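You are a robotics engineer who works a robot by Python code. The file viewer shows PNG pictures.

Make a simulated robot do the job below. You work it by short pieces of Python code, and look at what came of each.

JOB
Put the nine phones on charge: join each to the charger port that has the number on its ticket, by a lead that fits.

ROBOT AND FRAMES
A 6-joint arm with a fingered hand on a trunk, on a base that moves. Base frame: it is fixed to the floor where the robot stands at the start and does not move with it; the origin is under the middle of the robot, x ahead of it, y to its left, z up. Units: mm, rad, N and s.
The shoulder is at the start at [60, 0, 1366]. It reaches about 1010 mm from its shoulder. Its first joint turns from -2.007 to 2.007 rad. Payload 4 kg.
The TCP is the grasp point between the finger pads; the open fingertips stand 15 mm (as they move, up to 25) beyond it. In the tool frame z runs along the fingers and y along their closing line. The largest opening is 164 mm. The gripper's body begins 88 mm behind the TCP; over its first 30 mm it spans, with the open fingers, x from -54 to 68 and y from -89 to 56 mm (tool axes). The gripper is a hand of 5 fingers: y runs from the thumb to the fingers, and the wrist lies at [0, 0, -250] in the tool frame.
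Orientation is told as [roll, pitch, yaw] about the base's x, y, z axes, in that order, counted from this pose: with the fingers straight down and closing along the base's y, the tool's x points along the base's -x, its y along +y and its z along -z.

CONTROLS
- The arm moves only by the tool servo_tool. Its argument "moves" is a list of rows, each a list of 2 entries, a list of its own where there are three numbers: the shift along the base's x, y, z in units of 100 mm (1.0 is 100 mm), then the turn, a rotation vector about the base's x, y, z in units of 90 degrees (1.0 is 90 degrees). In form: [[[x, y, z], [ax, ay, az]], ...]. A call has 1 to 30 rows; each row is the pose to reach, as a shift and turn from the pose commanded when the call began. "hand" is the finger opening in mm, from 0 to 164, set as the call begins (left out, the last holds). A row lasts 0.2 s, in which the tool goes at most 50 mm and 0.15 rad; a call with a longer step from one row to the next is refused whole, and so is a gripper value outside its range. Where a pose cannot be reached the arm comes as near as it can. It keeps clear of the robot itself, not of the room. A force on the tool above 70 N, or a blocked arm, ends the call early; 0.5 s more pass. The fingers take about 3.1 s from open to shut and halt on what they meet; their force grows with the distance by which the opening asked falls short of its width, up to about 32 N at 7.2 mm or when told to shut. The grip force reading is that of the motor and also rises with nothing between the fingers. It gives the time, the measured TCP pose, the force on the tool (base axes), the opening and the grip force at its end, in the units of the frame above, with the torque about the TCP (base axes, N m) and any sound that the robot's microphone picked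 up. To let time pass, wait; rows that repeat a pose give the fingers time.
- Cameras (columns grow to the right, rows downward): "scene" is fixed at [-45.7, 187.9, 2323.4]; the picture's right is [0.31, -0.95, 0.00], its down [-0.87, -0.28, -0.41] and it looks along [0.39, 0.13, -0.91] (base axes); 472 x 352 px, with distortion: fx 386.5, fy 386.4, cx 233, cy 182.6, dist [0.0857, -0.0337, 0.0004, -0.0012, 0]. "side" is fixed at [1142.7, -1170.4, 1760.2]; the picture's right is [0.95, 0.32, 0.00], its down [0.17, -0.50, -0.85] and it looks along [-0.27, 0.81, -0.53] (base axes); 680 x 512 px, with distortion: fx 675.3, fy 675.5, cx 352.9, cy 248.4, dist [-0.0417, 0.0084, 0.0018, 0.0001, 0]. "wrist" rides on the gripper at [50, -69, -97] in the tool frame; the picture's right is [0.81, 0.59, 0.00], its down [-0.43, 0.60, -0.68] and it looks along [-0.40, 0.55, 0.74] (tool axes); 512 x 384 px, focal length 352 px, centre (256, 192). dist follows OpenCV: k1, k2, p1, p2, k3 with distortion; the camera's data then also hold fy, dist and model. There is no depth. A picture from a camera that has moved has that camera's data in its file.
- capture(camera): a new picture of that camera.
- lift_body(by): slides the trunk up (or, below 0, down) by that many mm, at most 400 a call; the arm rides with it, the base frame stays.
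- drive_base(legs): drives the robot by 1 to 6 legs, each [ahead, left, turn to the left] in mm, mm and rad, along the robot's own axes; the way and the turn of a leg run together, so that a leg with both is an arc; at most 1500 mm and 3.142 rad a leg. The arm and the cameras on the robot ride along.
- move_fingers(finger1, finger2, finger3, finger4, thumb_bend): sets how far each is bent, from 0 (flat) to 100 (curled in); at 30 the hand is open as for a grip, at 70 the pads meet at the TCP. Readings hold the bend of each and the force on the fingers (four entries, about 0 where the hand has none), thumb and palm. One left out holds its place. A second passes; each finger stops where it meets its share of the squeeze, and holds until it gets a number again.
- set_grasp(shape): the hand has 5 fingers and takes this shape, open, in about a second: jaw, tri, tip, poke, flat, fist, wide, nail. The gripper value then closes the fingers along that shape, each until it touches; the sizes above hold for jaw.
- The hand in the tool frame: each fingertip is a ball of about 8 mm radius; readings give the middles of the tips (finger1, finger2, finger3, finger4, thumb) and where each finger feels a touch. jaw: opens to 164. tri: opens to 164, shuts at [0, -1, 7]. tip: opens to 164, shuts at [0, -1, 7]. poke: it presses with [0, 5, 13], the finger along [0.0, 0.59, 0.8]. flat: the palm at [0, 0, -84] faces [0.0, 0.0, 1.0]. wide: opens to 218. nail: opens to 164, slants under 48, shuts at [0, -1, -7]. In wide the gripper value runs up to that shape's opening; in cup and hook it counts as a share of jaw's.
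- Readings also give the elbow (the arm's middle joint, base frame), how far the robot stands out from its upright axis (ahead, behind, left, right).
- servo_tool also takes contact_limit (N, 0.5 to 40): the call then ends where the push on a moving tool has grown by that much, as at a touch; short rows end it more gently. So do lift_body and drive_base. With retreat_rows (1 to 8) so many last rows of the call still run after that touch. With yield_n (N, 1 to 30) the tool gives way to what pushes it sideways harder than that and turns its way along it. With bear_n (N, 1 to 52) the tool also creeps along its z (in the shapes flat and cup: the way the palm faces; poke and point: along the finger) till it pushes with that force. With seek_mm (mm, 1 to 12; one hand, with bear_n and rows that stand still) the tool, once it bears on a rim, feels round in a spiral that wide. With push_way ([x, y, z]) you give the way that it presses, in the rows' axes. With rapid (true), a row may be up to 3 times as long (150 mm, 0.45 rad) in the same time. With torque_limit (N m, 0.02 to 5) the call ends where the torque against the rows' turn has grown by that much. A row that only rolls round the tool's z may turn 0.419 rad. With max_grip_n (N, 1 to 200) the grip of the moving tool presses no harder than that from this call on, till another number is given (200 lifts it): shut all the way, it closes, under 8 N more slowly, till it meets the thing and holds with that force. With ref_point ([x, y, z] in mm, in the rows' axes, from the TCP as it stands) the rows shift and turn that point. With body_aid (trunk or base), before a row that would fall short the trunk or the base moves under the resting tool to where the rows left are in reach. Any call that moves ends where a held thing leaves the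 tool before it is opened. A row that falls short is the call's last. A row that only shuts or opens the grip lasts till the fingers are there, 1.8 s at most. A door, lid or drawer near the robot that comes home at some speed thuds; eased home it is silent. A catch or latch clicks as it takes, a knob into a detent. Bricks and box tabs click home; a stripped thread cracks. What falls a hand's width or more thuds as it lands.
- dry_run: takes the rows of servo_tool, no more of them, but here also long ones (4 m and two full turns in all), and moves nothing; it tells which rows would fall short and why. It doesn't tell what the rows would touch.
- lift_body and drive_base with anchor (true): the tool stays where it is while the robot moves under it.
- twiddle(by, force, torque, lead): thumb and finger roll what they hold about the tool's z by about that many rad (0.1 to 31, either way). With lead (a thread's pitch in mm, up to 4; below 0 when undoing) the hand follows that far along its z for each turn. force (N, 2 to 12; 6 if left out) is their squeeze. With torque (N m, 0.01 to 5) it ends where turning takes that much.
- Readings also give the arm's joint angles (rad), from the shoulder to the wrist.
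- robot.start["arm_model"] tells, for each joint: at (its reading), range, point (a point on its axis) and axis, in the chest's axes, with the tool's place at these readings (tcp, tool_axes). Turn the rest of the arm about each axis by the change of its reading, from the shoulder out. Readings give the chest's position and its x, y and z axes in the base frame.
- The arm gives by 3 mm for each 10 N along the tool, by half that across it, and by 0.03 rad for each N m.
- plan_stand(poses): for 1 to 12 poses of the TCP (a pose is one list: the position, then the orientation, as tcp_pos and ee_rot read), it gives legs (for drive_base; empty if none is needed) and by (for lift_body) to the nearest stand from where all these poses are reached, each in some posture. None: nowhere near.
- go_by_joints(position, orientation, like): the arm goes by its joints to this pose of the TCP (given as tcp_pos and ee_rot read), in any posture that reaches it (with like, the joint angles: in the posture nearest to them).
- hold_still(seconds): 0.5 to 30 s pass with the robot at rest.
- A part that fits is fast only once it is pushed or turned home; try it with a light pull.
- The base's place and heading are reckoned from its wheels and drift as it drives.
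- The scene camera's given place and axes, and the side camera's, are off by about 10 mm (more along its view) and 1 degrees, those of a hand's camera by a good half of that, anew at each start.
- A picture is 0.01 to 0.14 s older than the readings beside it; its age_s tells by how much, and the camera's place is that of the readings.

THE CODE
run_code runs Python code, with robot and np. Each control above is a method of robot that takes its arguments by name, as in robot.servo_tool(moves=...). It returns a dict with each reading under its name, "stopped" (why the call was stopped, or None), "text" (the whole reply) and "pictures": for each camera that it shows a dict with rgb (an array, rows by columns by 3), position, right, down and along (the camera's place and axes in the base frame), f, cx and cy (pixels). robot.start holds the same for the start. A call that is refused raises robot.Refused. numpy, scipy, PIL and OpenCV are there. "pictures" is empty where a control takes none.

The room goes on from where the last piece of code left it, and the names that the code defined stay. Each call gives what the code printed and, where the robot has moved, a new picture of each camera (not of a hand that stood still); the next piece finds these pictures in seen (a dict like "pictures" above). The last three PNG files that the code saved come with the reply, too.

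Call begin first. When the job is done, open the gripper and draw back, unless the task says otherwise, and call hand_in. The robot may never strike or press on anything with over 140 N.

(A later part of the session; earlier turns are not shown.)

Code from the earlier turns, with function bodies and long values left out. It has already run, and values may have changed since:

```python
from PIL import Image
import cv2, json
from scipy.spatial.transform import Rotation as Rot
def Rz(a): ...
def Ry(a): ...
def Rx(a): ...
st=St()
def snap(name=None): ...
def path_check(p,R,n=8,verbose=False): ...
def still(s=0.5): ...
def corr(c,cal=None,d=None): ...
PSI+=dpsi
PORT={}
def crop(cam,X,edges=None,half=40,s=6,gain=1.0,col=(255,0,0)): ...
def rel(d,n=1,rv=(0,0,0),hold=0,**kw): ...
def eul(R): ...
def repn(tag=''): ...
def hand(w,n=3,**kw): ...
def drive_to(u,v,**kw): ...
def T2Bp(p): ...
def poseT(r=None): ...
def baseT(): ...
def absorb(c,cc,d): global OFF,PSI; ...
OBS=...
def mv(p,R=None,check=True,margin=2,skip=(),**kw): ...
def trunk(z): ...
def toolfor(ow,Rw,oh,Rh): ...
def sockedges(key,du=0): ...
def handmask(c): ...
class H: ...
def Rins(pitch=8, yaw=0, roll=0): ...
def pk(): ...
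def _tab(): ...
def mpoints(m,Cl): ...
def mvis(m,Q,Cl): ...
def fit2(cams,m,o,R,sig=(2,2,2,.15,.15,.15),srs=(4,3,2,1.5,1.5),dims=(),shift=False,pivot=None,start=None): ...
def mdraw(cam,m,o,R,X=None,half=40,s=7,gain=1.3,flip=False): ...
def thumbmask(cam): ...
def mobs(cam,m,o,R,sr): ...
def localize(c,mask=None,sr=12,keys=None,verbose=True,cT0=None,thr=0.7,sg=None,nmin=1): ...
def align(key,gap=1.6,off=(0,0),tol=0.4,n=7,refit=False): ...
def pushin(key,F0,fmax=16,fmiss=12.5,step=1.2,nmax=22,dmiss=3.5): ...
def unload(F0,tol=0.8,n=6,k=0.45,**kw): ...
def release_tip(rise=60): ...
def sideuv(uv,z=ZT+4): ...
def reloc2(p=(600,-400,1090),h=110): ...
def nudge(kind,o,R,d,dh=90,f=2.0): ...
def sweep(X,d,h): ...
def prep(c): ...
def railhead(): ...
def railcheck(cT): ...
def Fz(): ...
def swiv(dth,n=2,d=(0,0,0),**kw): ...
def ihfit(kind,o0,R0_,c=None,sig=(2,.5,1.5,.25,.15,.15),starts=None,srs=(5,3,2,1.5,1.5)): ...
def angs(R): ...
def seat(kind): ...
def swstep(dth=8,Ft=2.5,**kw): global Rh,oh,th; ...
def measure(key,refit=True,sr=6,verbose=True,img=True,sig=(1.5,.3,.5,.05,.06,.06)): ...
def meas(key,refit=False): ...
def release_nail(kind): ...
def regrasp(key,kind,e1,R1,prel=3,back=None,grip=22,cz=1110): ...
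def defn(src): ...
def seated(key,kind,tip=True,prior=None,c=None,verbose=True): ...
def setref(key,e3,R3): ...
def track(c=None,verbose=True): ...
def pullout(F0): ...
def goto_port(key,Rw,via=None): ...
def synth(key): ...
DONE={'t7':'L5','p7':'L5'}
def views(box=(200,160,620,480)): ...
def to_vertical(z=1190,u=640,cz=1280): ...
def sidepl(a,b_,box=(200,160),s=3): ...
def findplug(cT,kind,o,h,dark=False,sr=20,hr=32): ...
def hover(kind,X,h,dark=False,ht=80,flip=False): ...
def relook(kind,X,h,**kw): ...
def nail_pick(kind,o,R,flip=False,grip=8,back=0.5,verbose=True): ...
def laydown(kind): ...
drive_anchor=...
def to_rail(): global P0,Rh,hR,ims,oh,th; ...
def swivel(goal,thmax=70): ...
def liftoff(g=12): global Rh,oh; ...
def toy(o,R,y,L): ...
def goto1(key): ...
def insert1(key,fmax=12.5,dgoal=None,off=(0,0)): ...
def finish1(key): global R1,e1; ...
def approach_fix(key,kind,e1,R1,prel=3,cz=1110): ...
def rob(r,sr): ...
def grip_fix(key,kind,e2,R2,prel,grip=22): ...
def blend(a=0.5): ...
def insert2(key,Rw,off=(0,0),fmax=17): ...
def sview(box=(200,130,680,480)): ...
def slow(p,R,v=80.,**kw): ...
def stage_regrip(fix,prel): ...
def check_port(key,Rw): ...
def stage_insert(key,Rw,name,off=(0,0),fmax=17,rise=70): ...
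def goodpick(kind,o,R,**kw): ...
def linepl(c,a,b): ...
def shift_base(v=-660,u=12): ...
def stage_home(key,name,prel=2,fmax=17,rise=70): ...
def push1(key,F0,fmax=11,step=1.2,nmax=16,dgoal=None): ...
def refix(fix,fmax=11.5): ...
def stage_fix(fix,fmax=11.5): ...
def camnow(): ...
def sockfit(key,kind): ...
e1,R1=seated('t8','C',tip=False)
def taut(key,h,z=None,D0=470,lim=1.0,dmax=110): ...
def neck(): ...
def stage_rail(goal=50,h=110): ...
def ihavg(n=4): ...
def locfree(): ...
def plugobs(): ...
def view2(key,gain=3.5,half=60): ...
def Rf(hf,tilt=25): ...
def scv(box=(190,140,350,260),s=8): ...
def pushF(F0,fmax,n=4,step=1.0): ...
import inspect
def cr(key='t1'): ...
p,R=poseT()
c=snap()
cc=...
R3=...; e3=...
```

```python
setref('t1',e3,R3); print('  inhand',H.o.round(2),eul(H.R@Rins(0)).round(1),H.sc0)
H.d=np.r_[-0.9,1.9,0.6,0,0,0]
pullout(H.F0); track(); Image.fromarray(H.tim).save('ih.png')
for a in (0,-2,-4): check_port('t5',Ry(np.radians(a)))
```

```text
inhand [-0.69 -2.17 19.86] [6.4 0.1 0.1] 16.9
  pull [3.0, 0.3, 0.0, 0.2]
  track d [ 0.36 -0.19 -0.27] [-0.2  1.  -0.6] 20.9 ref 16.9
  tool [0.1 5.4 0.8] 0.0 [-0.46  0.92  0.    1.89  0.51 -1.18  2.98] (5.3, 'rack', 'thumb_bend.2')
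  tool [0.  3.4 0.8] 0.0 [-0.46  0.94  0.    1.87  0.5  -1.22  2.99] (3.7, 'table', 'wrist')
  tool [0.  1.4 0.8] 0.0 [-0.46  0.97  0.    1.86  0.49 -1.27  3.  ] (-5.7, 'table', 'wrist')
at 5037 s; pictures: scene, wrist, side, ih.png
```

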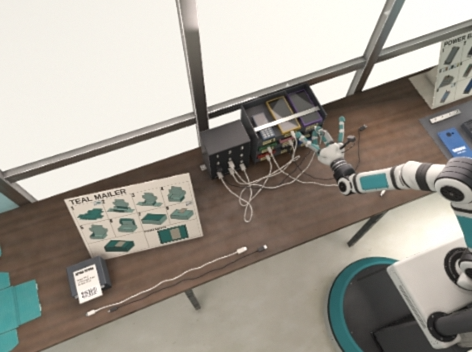

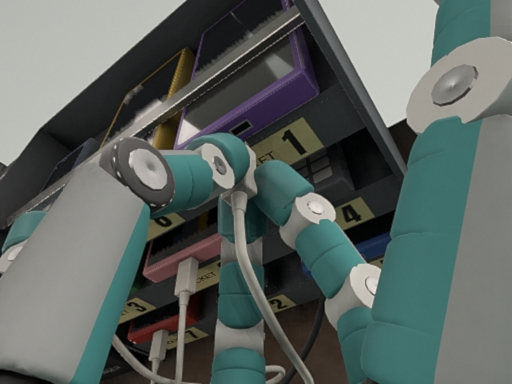

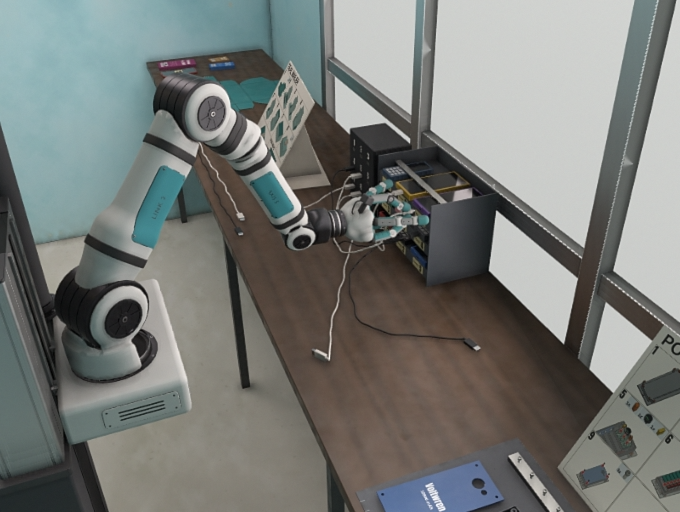

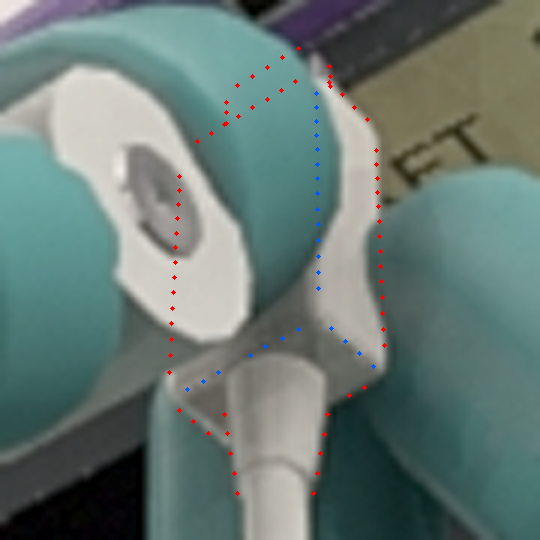

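```python
print([k for k in OBS] if isinstance(OBS,dict) else OBS)
p,R=poseT(); mv([675,-470,1030],R,contact_limit=4); mv([668,-500,965],R,contact_limit=4); still(0.5); print(Fz())
c=snap(); cc,d=localize(c,mask=handmask(c),sr=8); cw=cc or corr(c); sc=sview(); Image.fromarray((255*(cv2.resize(c['rgb'],None,fx=2,fy=2,interpolation=cv2.INTER_CUBIC)/255.)**(1/1.7)).astype(np.uint8)).save('w.png')
```

```text
['table', 'rack', 'wallR', 'wallL', 'bar', 'rackback', 'charger', 'window', 'sign', 'signtop', 'printer', 'pbsign', 'plug_t7', 'plug_p7', 'plug_t2', 'plug_t9', 'plug_p9', 'plug_t3', 'plug_t4', 'plug_t8', 'plug_p8', 'plug_p4', 'plug_p5']
Traceback (most recent call last):
  File "code416", line 2, in <module>
    p,R=poseT(); mv([675,-470,1030],R,contact_limit=4); mv([668,-500,965],R,contact_limit=4); still(0.5); print(Fz())
                                                        ~~^^^^^^^^^^^^^^^^^^^^^^^^^^^^^^^^^^
  File "code80", line 37, in mv
    if w>1.5 or mj>0.8: raise RuntimeError(f'unreachable {w:.1f} {mj:.2f} {q}')
                        ^^^^^^^^^^^^^^^^^^^^^^^^^^^^^^^^^^^^^^^^^^^^^^^^^^^^^^^
RuntimeError: unreachable 10.8 0.02 [-0.44  0.67  0.    2.24  0.49 -1.31  3.  ]
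at 5040 s; pictures: scene, wrist, side
```

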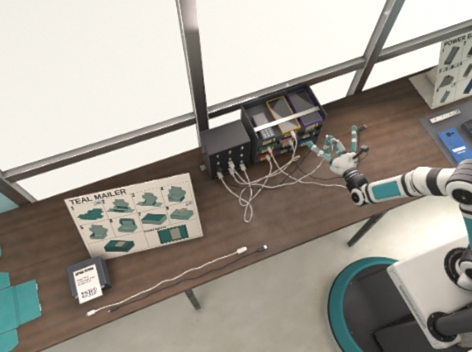

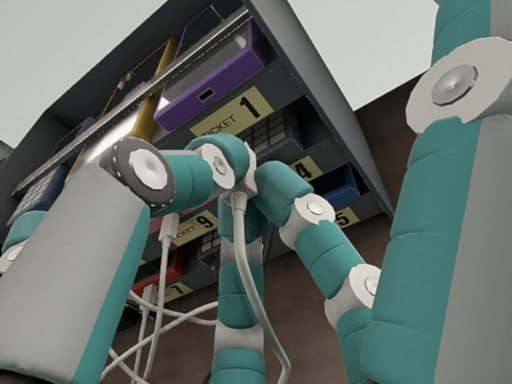

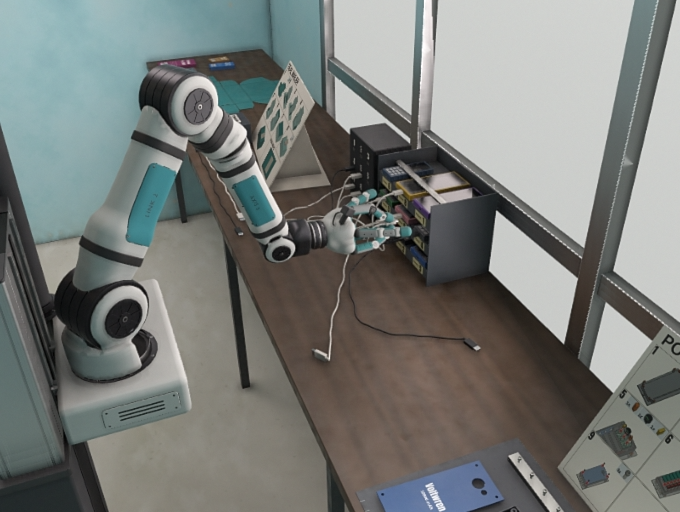

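```python
mv([668,-505,965],Rins(7,0,-10),contact_limit=4); still(0.5); print(Fz(),st.r['joint angles'])
c=snap(); cc,d=localize(c,mask=handmask(c),sr=8); cw=cc or corr(c); sc=sview(); Image.fromarray((255*(cv2.resize(c['rgb'],None,fx=2,fy=2,interpolation=cv2.INTER_CUBIC)/255.)**(1/1.7)).astype(np.uint8)).save('w.png')
```

```text
[-0.04 -0.   -0.38] [-0.415, 0.616, 0.0, 2.276, 0.456, -1.23, 2.861]
  loc ['td4', 'tt1', 'tt9'] rms 0.16 d [-1.96  3.39  0.13] [-0.11 -0.01  0.03]
at 5044 s; pictures: scene, wrist, side, side.png, w.png
```

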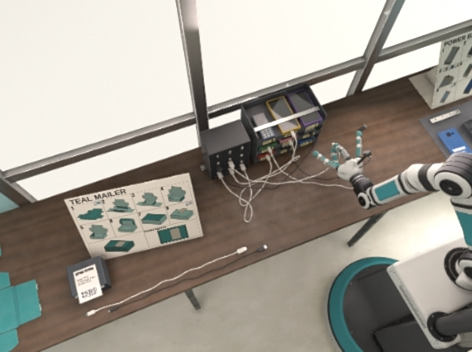

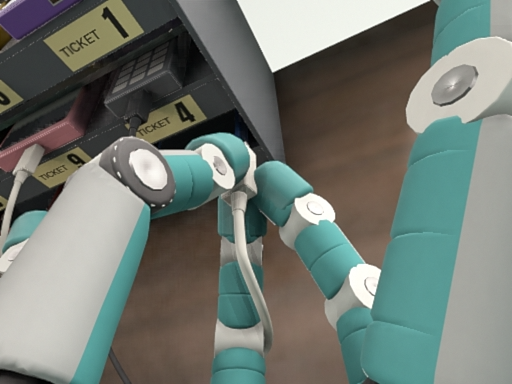

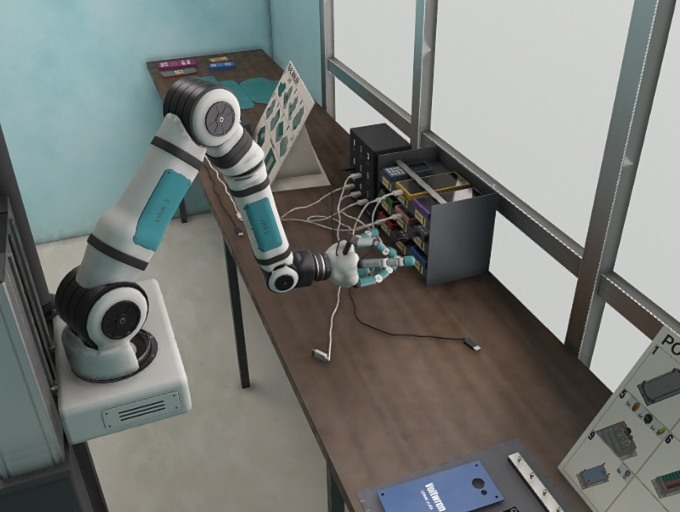

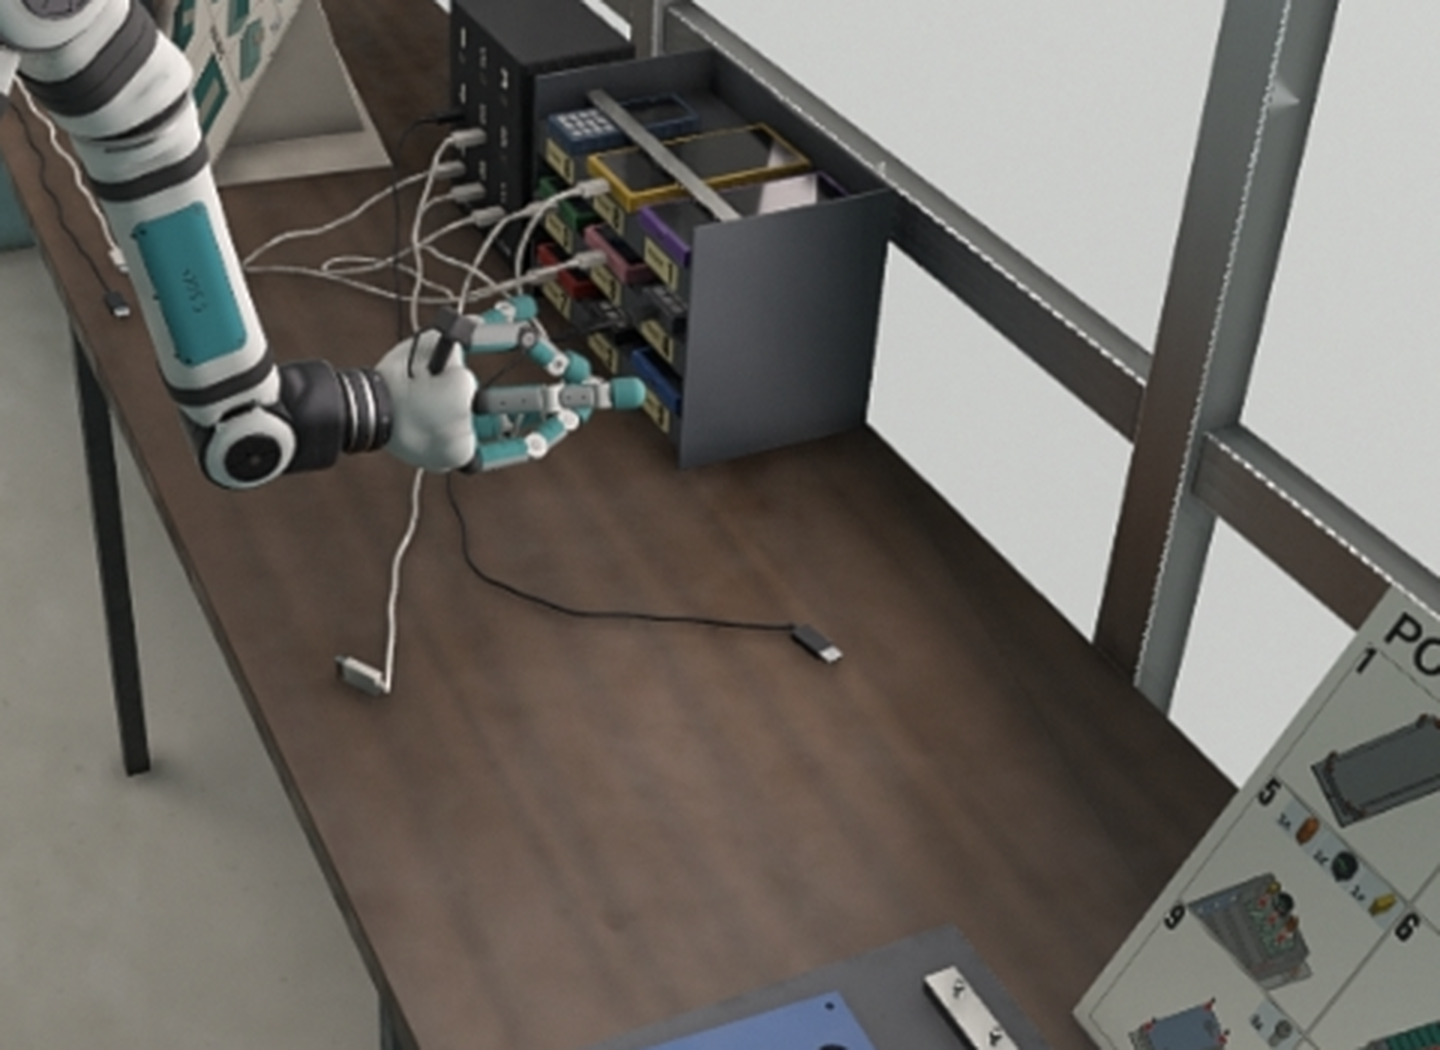

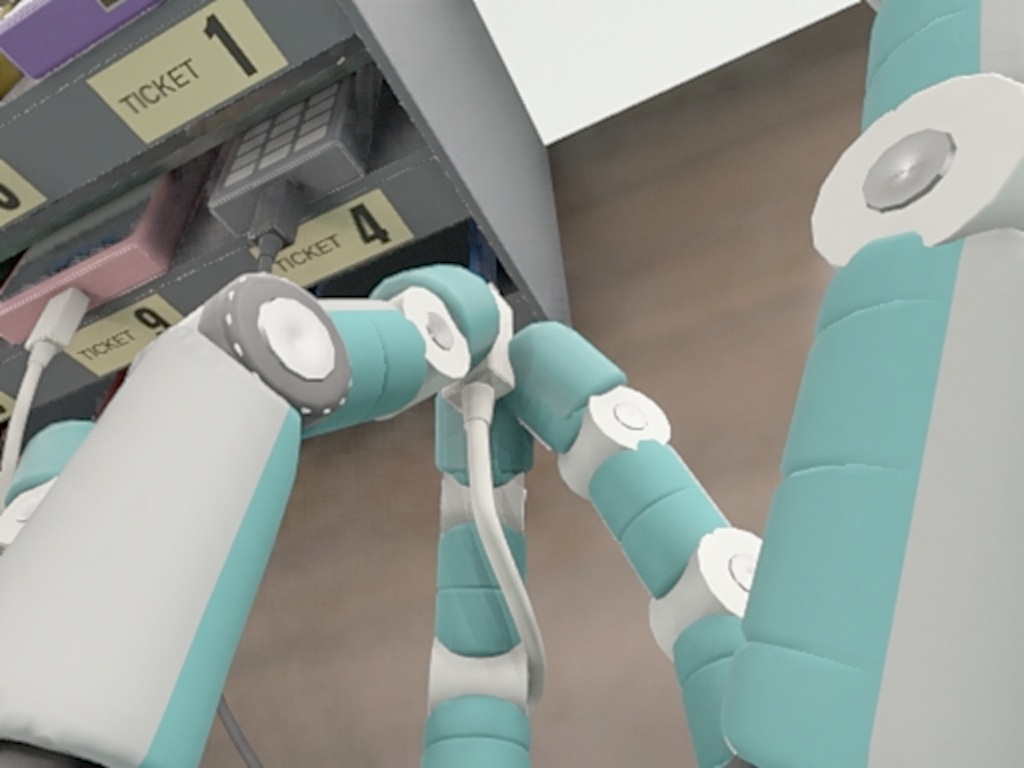

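```python
H.d=np.r_[-1.5,2.6,0.3,0,0,0]
Rw=Rx(np.radians(-1.5))
p,R=toolfor(PORT['t5']-[7+18,0,0],Rw,H.o,H.R); p=p-H.d[:3]; print(p,eul(R@Rins(0).T))
for P in (p,p+[-25,-15,8]): print(path_check(T2Bp(P),Rz(PSI)@R))
mv([680,-490,918],Rins(7,0,-8),contact_limit=4); print(st.r['stopped'])
mv(p+[-20,-12,8],Rins(6.5,0,-5),contact_limit=4); print(st.r['stopped']); a=snap()['rgb'].copy()
mv(p+[0,0,3],R,contact_limit=4); print(st.r['stopped']); still(0.5); print(Fz(),st.r['joint angles'],st.r['finger forces']); track(); measure('t5',refit=False,sr=8)
Image.fromarray((255*(np.hstack([a,snap()['rgb']])/255.)**(1/1.7)).astype(np.uint8)).resize((1600,600)).save('w.png'); sc=sview()
```

```text
[ 725.37 -443.07  902.69] [-1.45  5.4   0.61]
(np.float64(7.986068618814339e-11), np.float64(0.04268535144887542), array([-0.48,  0.89,  0.  ,  1.95,  0.52, -1.22,  2.97]))
(np.float64(2.3219673582659025e-11), np.float64(0.03243215219896711), array([-0.48,  0.84,  0.  ,  2.06,  0.51, -1.26,  3.  ]))
None
None
None
[-0.32 -0.27  0.11] [-0.485, 0.881, 0.0, 1.963, 0.527, -1.223, 2.969] [0.0, 16.2, 14.7, 0.0, 20.9, 0.0]
  track d [ 0.15 -0.08 -0.53] [-0.4  2.  -0.4] 19.0 ref 16.9
  loc ['td9', 'td4', 'tt4', 'tt9'] rms 0.19 d [ 0.71 -0.84 -0.67] [-0.03  0.01 -0.01]
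  tip-socket [-18.45  -2.8    4.16] eul [-1.81  0.79 -0.07]
at 5051 s; pictures: scene, wrist, side, w.png, side.png
```

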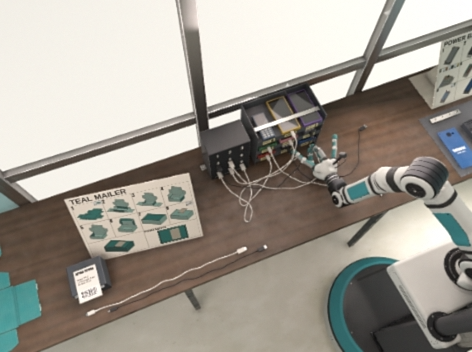

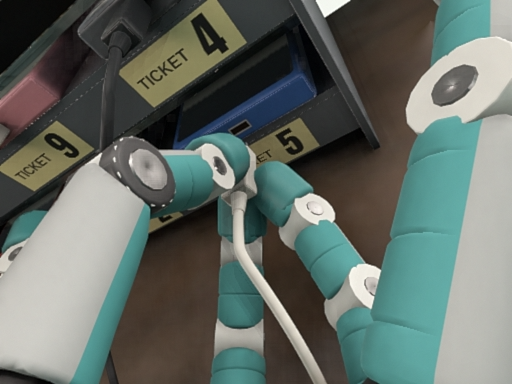

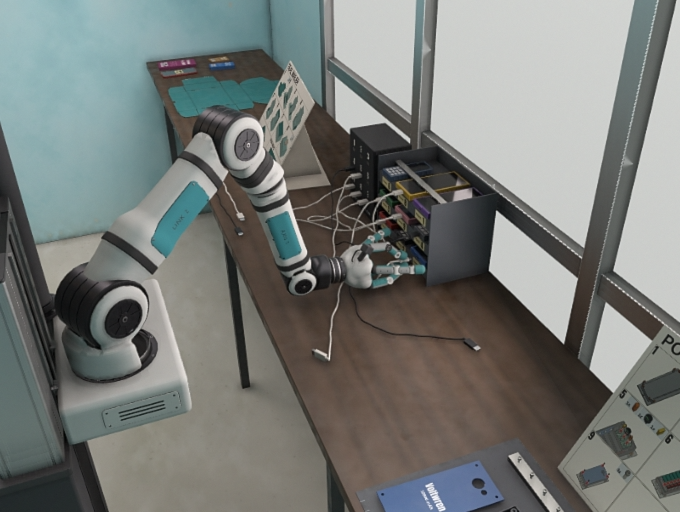

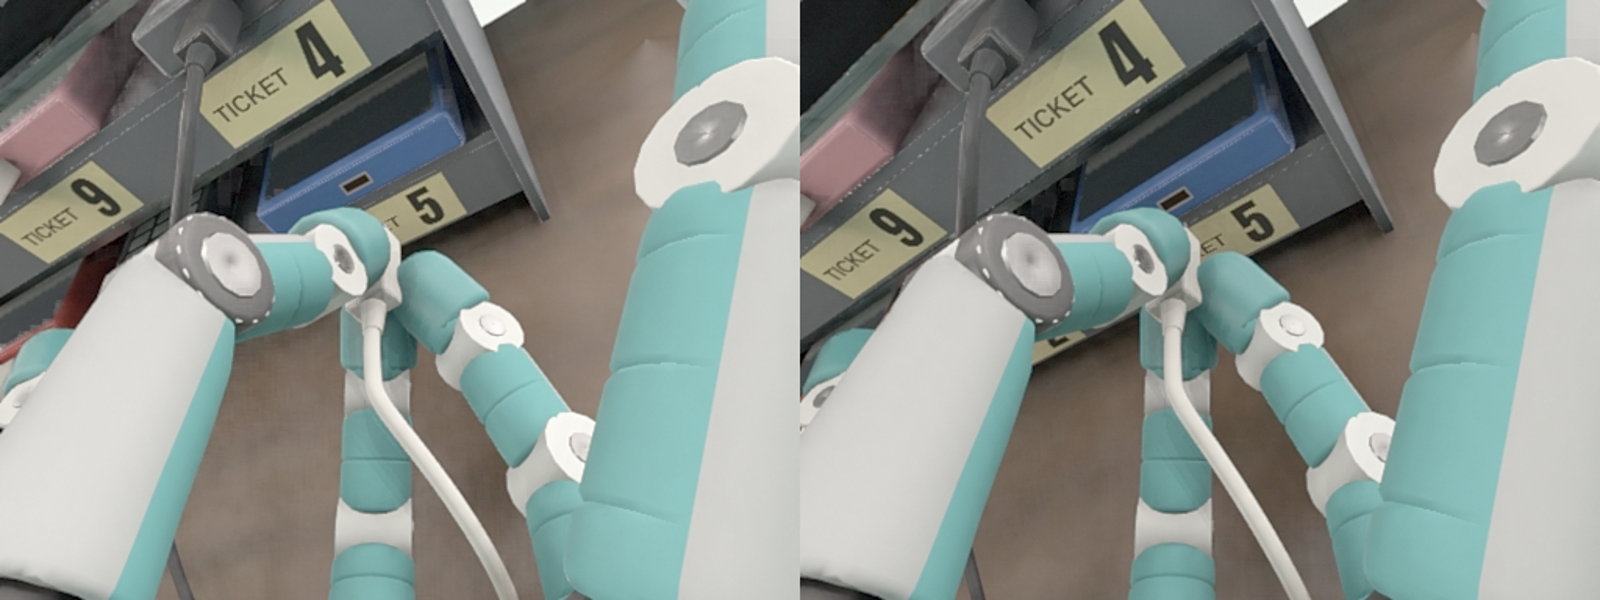

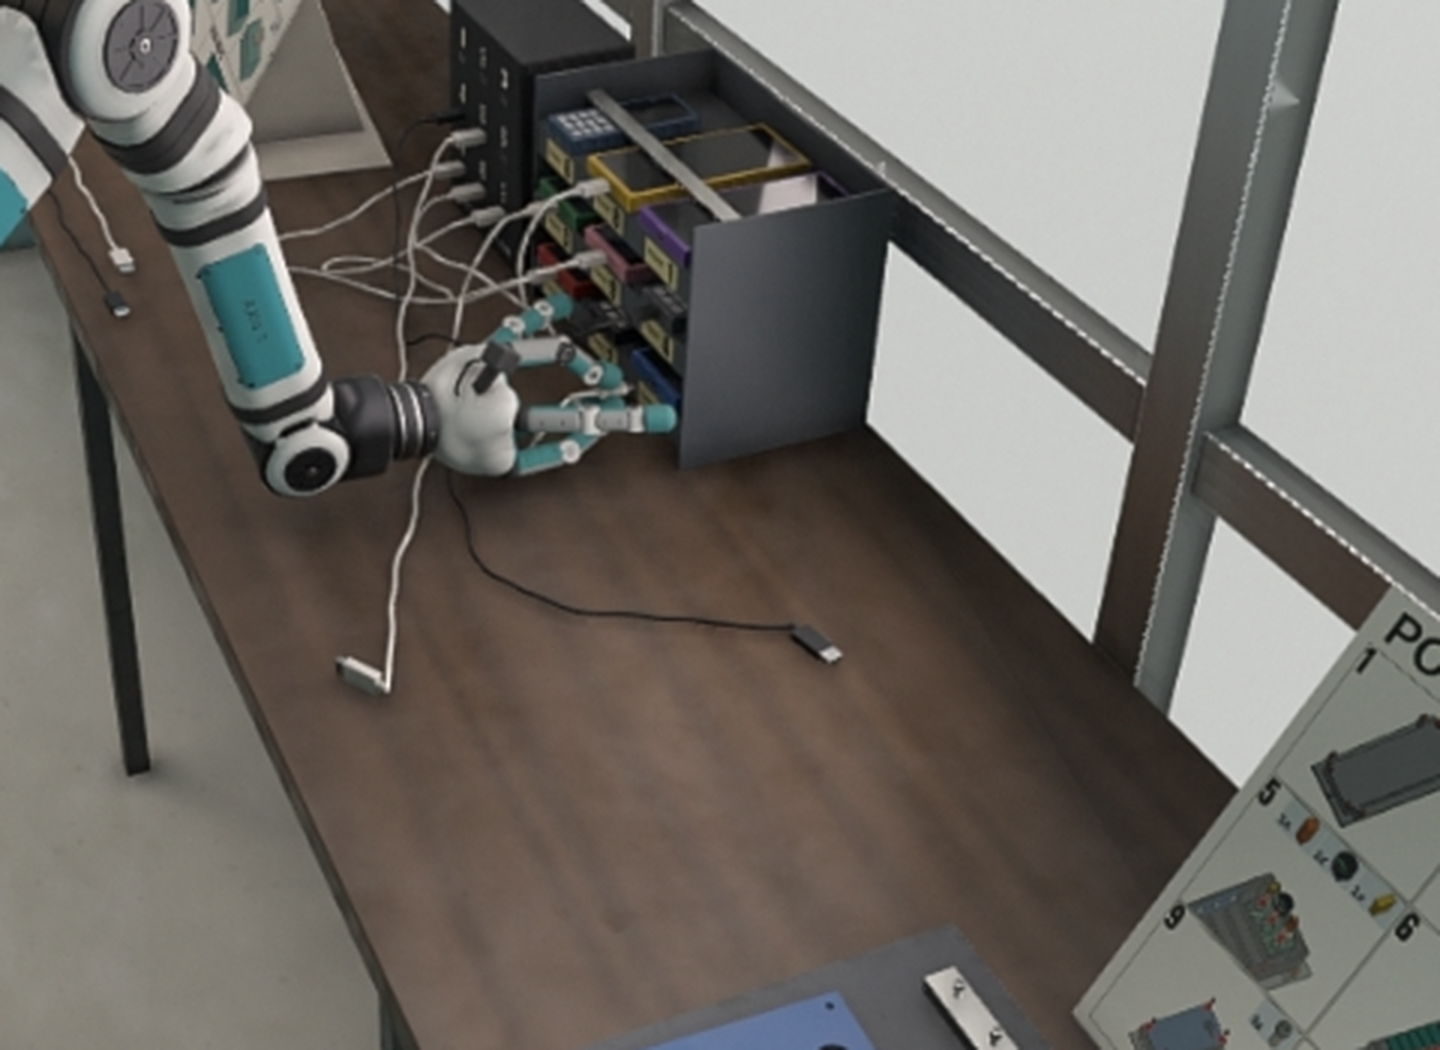

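```python
blend(0.6)
e,F=insert2('t5',Rw,off=(0,0),fmax=17); track(); Image.fromarray(H.tim).save('ih.png'); print(e,F); repn('')
```

```text
   align [[-2.3, -0.4, 0.1]]
  F1 [-0.1 -0.3 -0.1] eul [-1.7 -0.   0.1] tool [-1.6  5.2  0.3]
   push -0.2,0.4,0.3|-0.5,0.3,1.5  0.8,0.4,-0.3|-1.7,0.1,2.6  1.4,0.2,-0.3|-2.3,0.9,2.3  2.1,0.2,0.1|-3.7,-0.1,1.5  3.0,0.7,0.0|-6.2,0.3,1.0  3.0,0.1,0.4|-8.3,-0.3,1.2  3.1,-0.2,0.8|-10.4,-0.9,1.2  5.0,0.2,0.2|-11.3,-0.7,1.7  6.3,-0.2,0.8|-9.7,-0.4,1.0  7.4,-0.2,0.8|-9.6,-0.2,1.2  8.1,-0.2,0.8|-11.9,0.7,0.1  8.4,-0.0,0.6|-15.3,-0.9,1.0  8.5,-0.2,0.8|-16.8,0.2,0.6  9.4,0.2,0.4|-19.0,-0.0,0.0
  track d [-1.83 -0.3  -0.04] [-0.6  0.3 -0.1] 17.0 ref 16.9
[9.45 0.22 0.41] [-19.05  -0.03   0.04]
 p [ 752.31 -442.09  904.4 ] w 4.5 gf 21.9 ff [0.0, 20.1, 18.5, 0.0, 25.3, 0.0] F [-19.16  -0.34  -0.09] tips [4.8, 8.5, 7.4] [-5.7, 7.9, 6.4] [-0.1, -9.4, 6.0] [[4.3, 5.5, 5.7], [-3.7, 4.2, 6.4], [-0.1, -4.3, 6.0]]
at 5067 s; pictures: scene, wrist, side, ih.png
```

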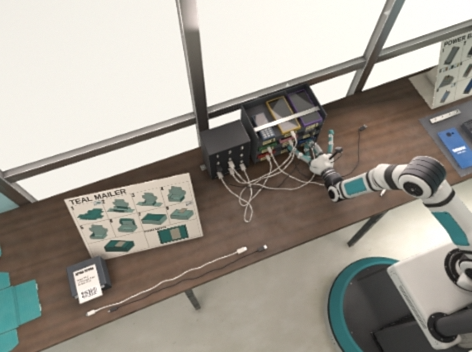

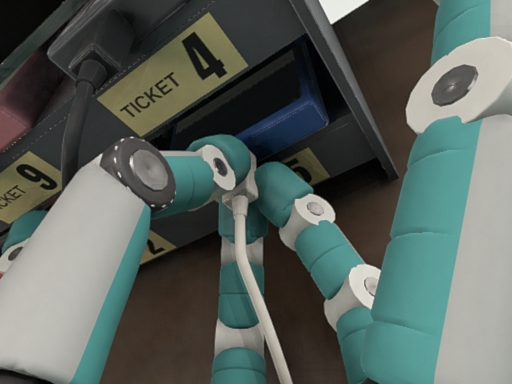

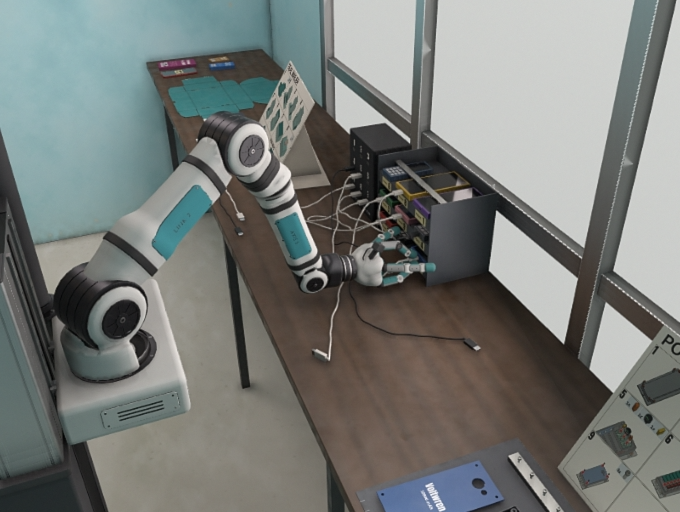

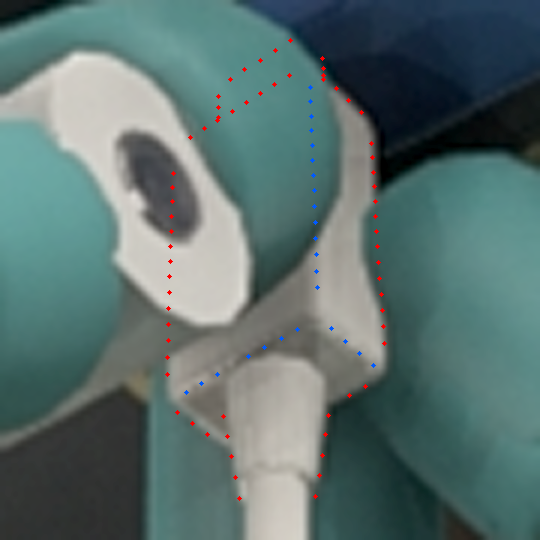

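```python
print(unload(H.F1,tol=1.2)); hand(22,6); rel([-2,0,4],2,hold=2,hand=32); rel([-3,0,5],2,hold=3,hand=42); still(0.5); print(Fz(),st.r['finger forces'])
e,R_=seated('t5','C',tip=False); Image.fromarray(H.sim).save('ih.png'); DONE['t5']='L4'
rel([-25,0,6],5,hold=1,contact_limit=3); print(st.r['stopped']); still(0.5); print(Fz(),st.r['finger forces']); sc=sview()
```

```text
[-0.8  -0.21  0.13]
[-0.1  -0.01 -0.46] [0.1, 0.0, 0.0, 0.0, 0.1, 0.1]
  seated t5 [1.19 0.12 0.15] [ 0.1  2.1 -0.5] 80 0.38 50.7 
None
[ 0.26 -0.03  0.18] [0.0, 0.0, 0.0, 0.1, 0.0, 0.1]
at 5078 s; pictures: scene, wrist, side, ih.png, side.png
```

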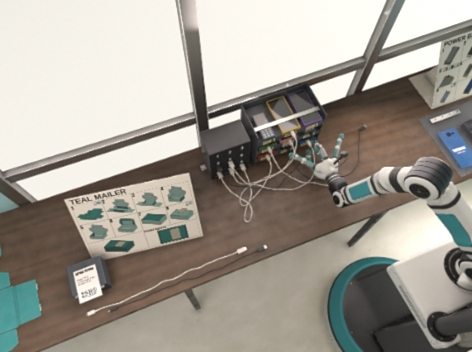

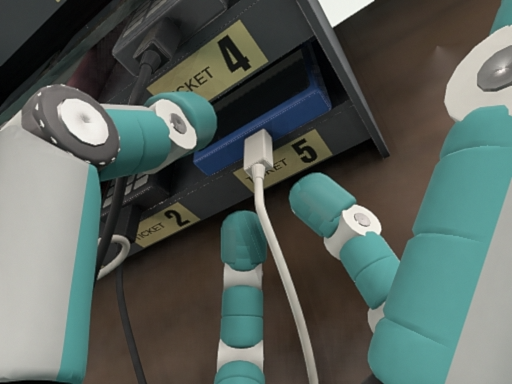

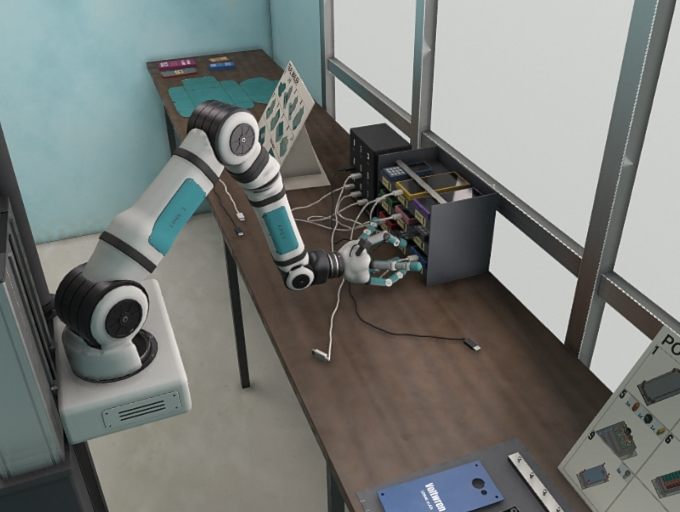

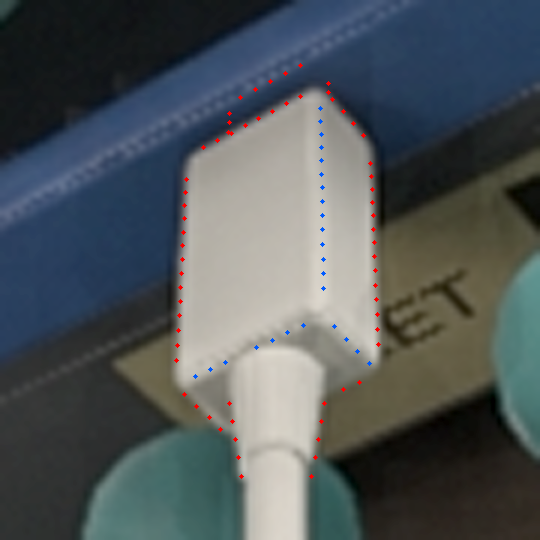

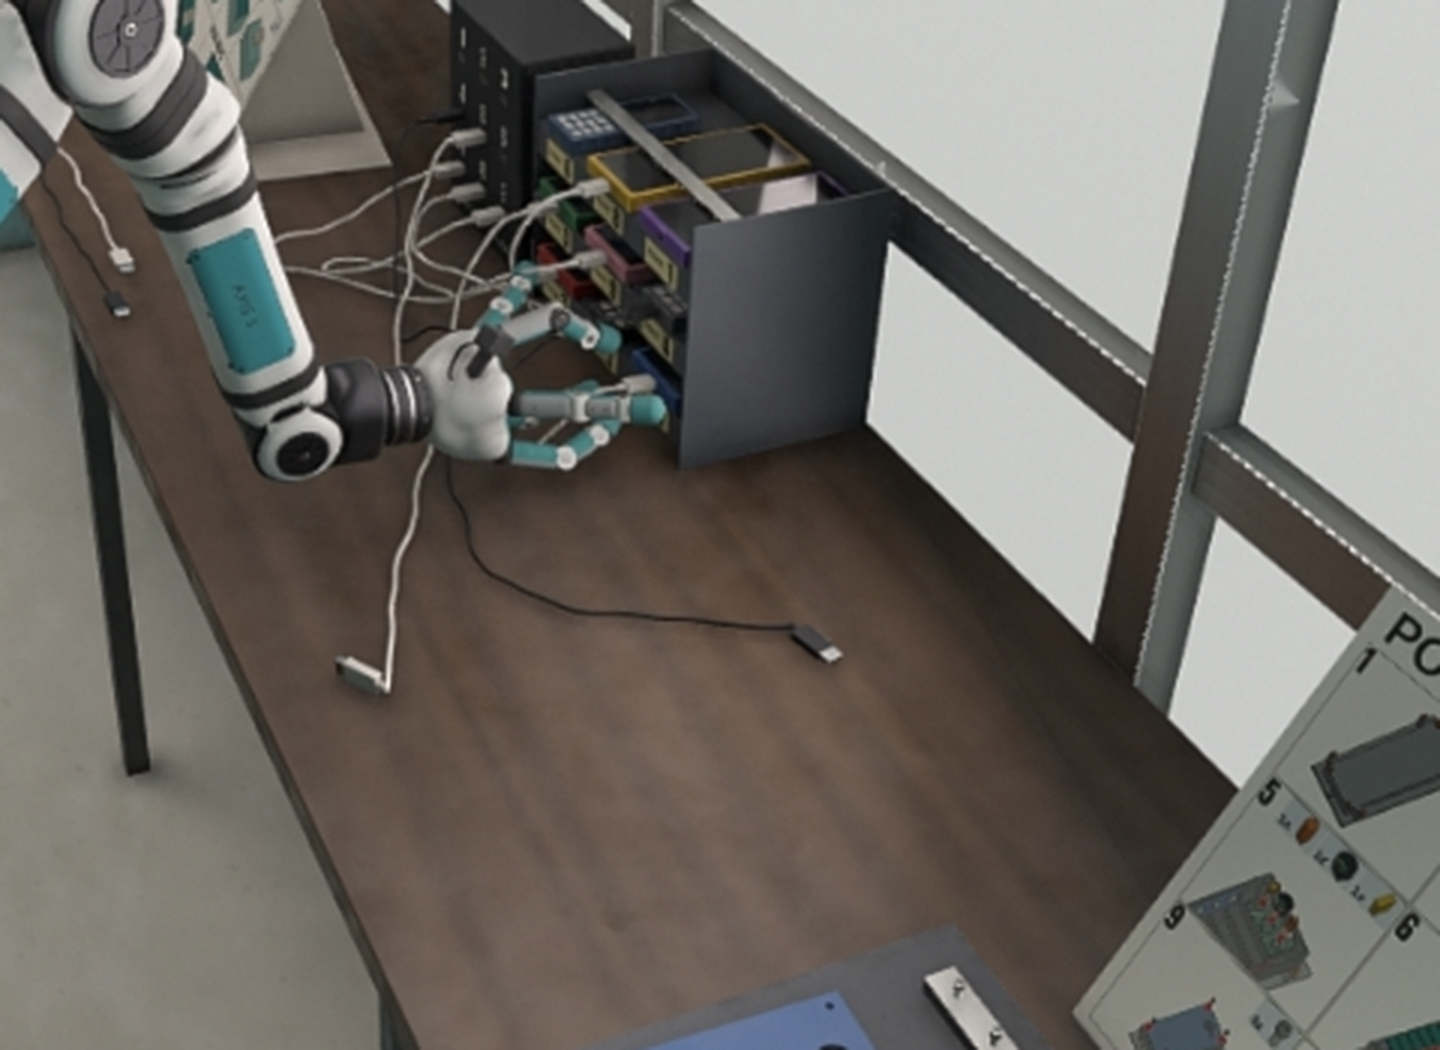

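```python
plugobs(); p,R=poseT()
slow(p+[-45,-5,14],Rins(7,0,-5),v=40,contact_limit=3); print(st.r['stopped']); a=snap()['rgb'].copy()
slow(p+[-90,-15,45],Rins(10,0,-10),v=40,contact_limit=3); print(st.r['stopped']); still(0.5); print(Fz(),st.r['finger forces'])
Image.fromarray((255*(np.hstack([a,snap()['rgb']])/255.)**(1/1.7)).astype(np.uint8)).resize((1600,600)).save('w.png'); sc=sview()
```

```text
None
None
[-0.12 -0.33 -0.03] [0.0, 0.0, 0.0, 0.1, 0.0, 0.1]
at 5083 s; pictures: scene, wrist, side, w.png, side.png
```

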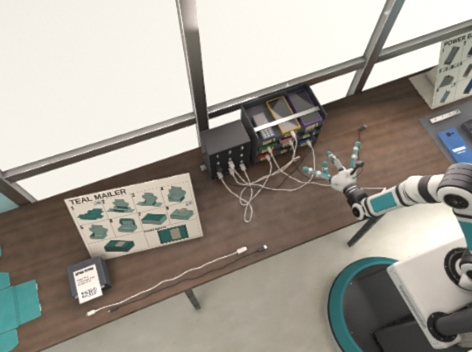

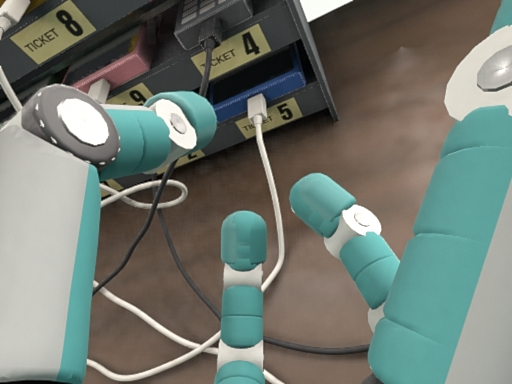

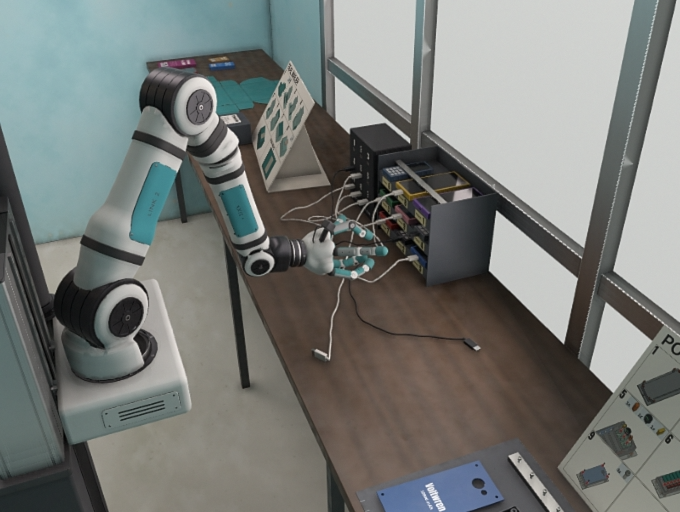

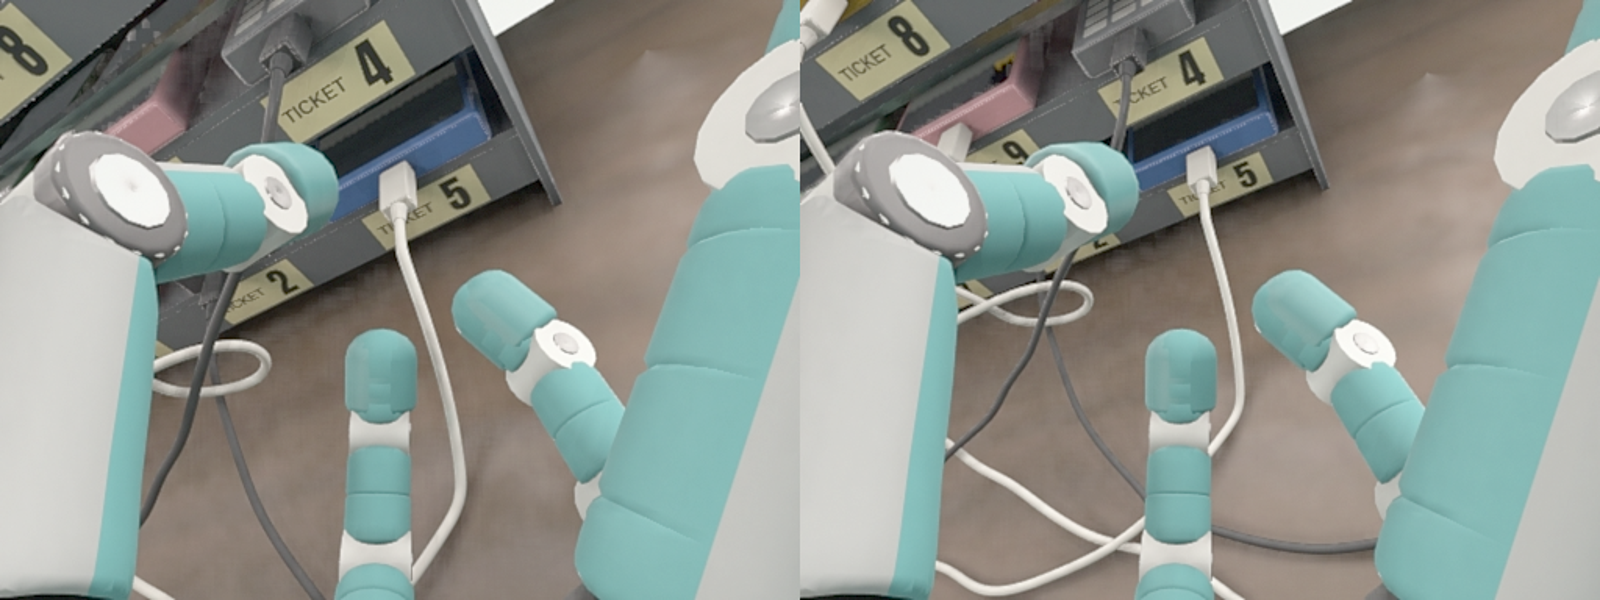

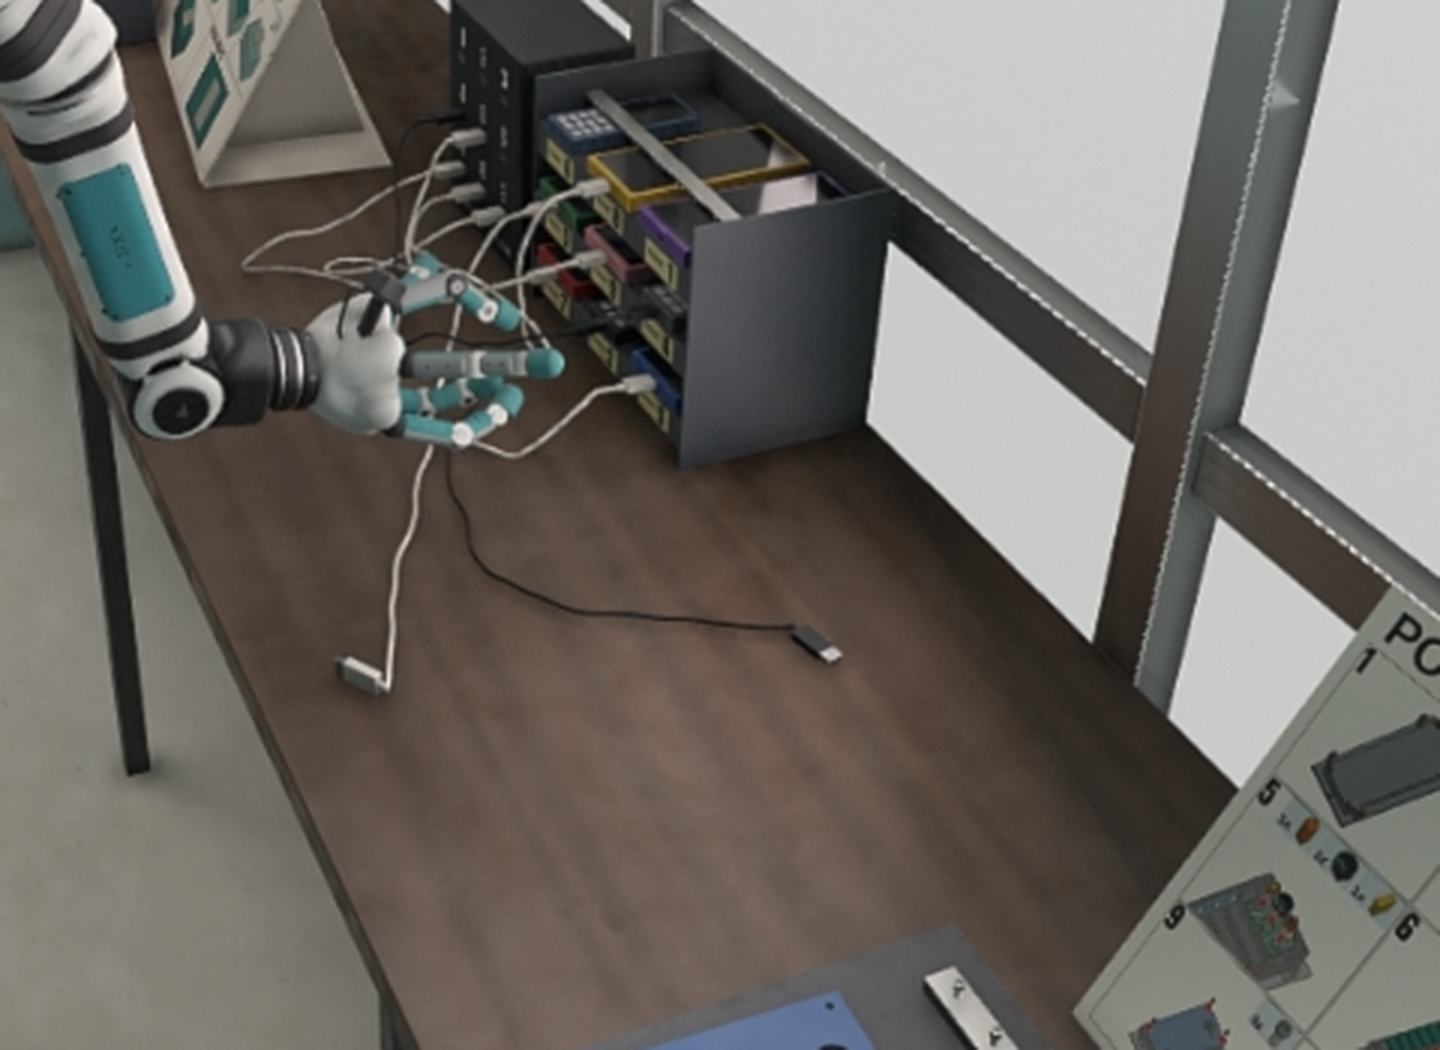

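```python
p,R=poseT(); slow(p+[0,0,120],Rins(20,0,-20),v=60,contact_limit=4); print(st.r['stopped'],Fz())
to_vertical()
import types
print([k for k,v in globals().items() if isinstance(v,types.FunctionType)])
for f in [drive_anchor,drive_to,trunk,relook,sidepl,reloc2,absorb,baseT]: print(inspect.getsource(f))
```

```text
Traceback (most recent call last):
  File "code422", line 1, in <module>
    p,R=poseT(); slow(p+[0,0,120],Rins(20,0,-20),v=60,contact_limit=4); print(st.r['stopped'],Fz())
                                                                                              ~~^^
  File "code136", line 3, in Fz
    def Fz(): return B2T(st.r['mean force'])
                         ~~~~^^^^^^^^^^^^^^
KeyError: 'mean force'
at 5089 s; pictures: scene, wrist, side
```

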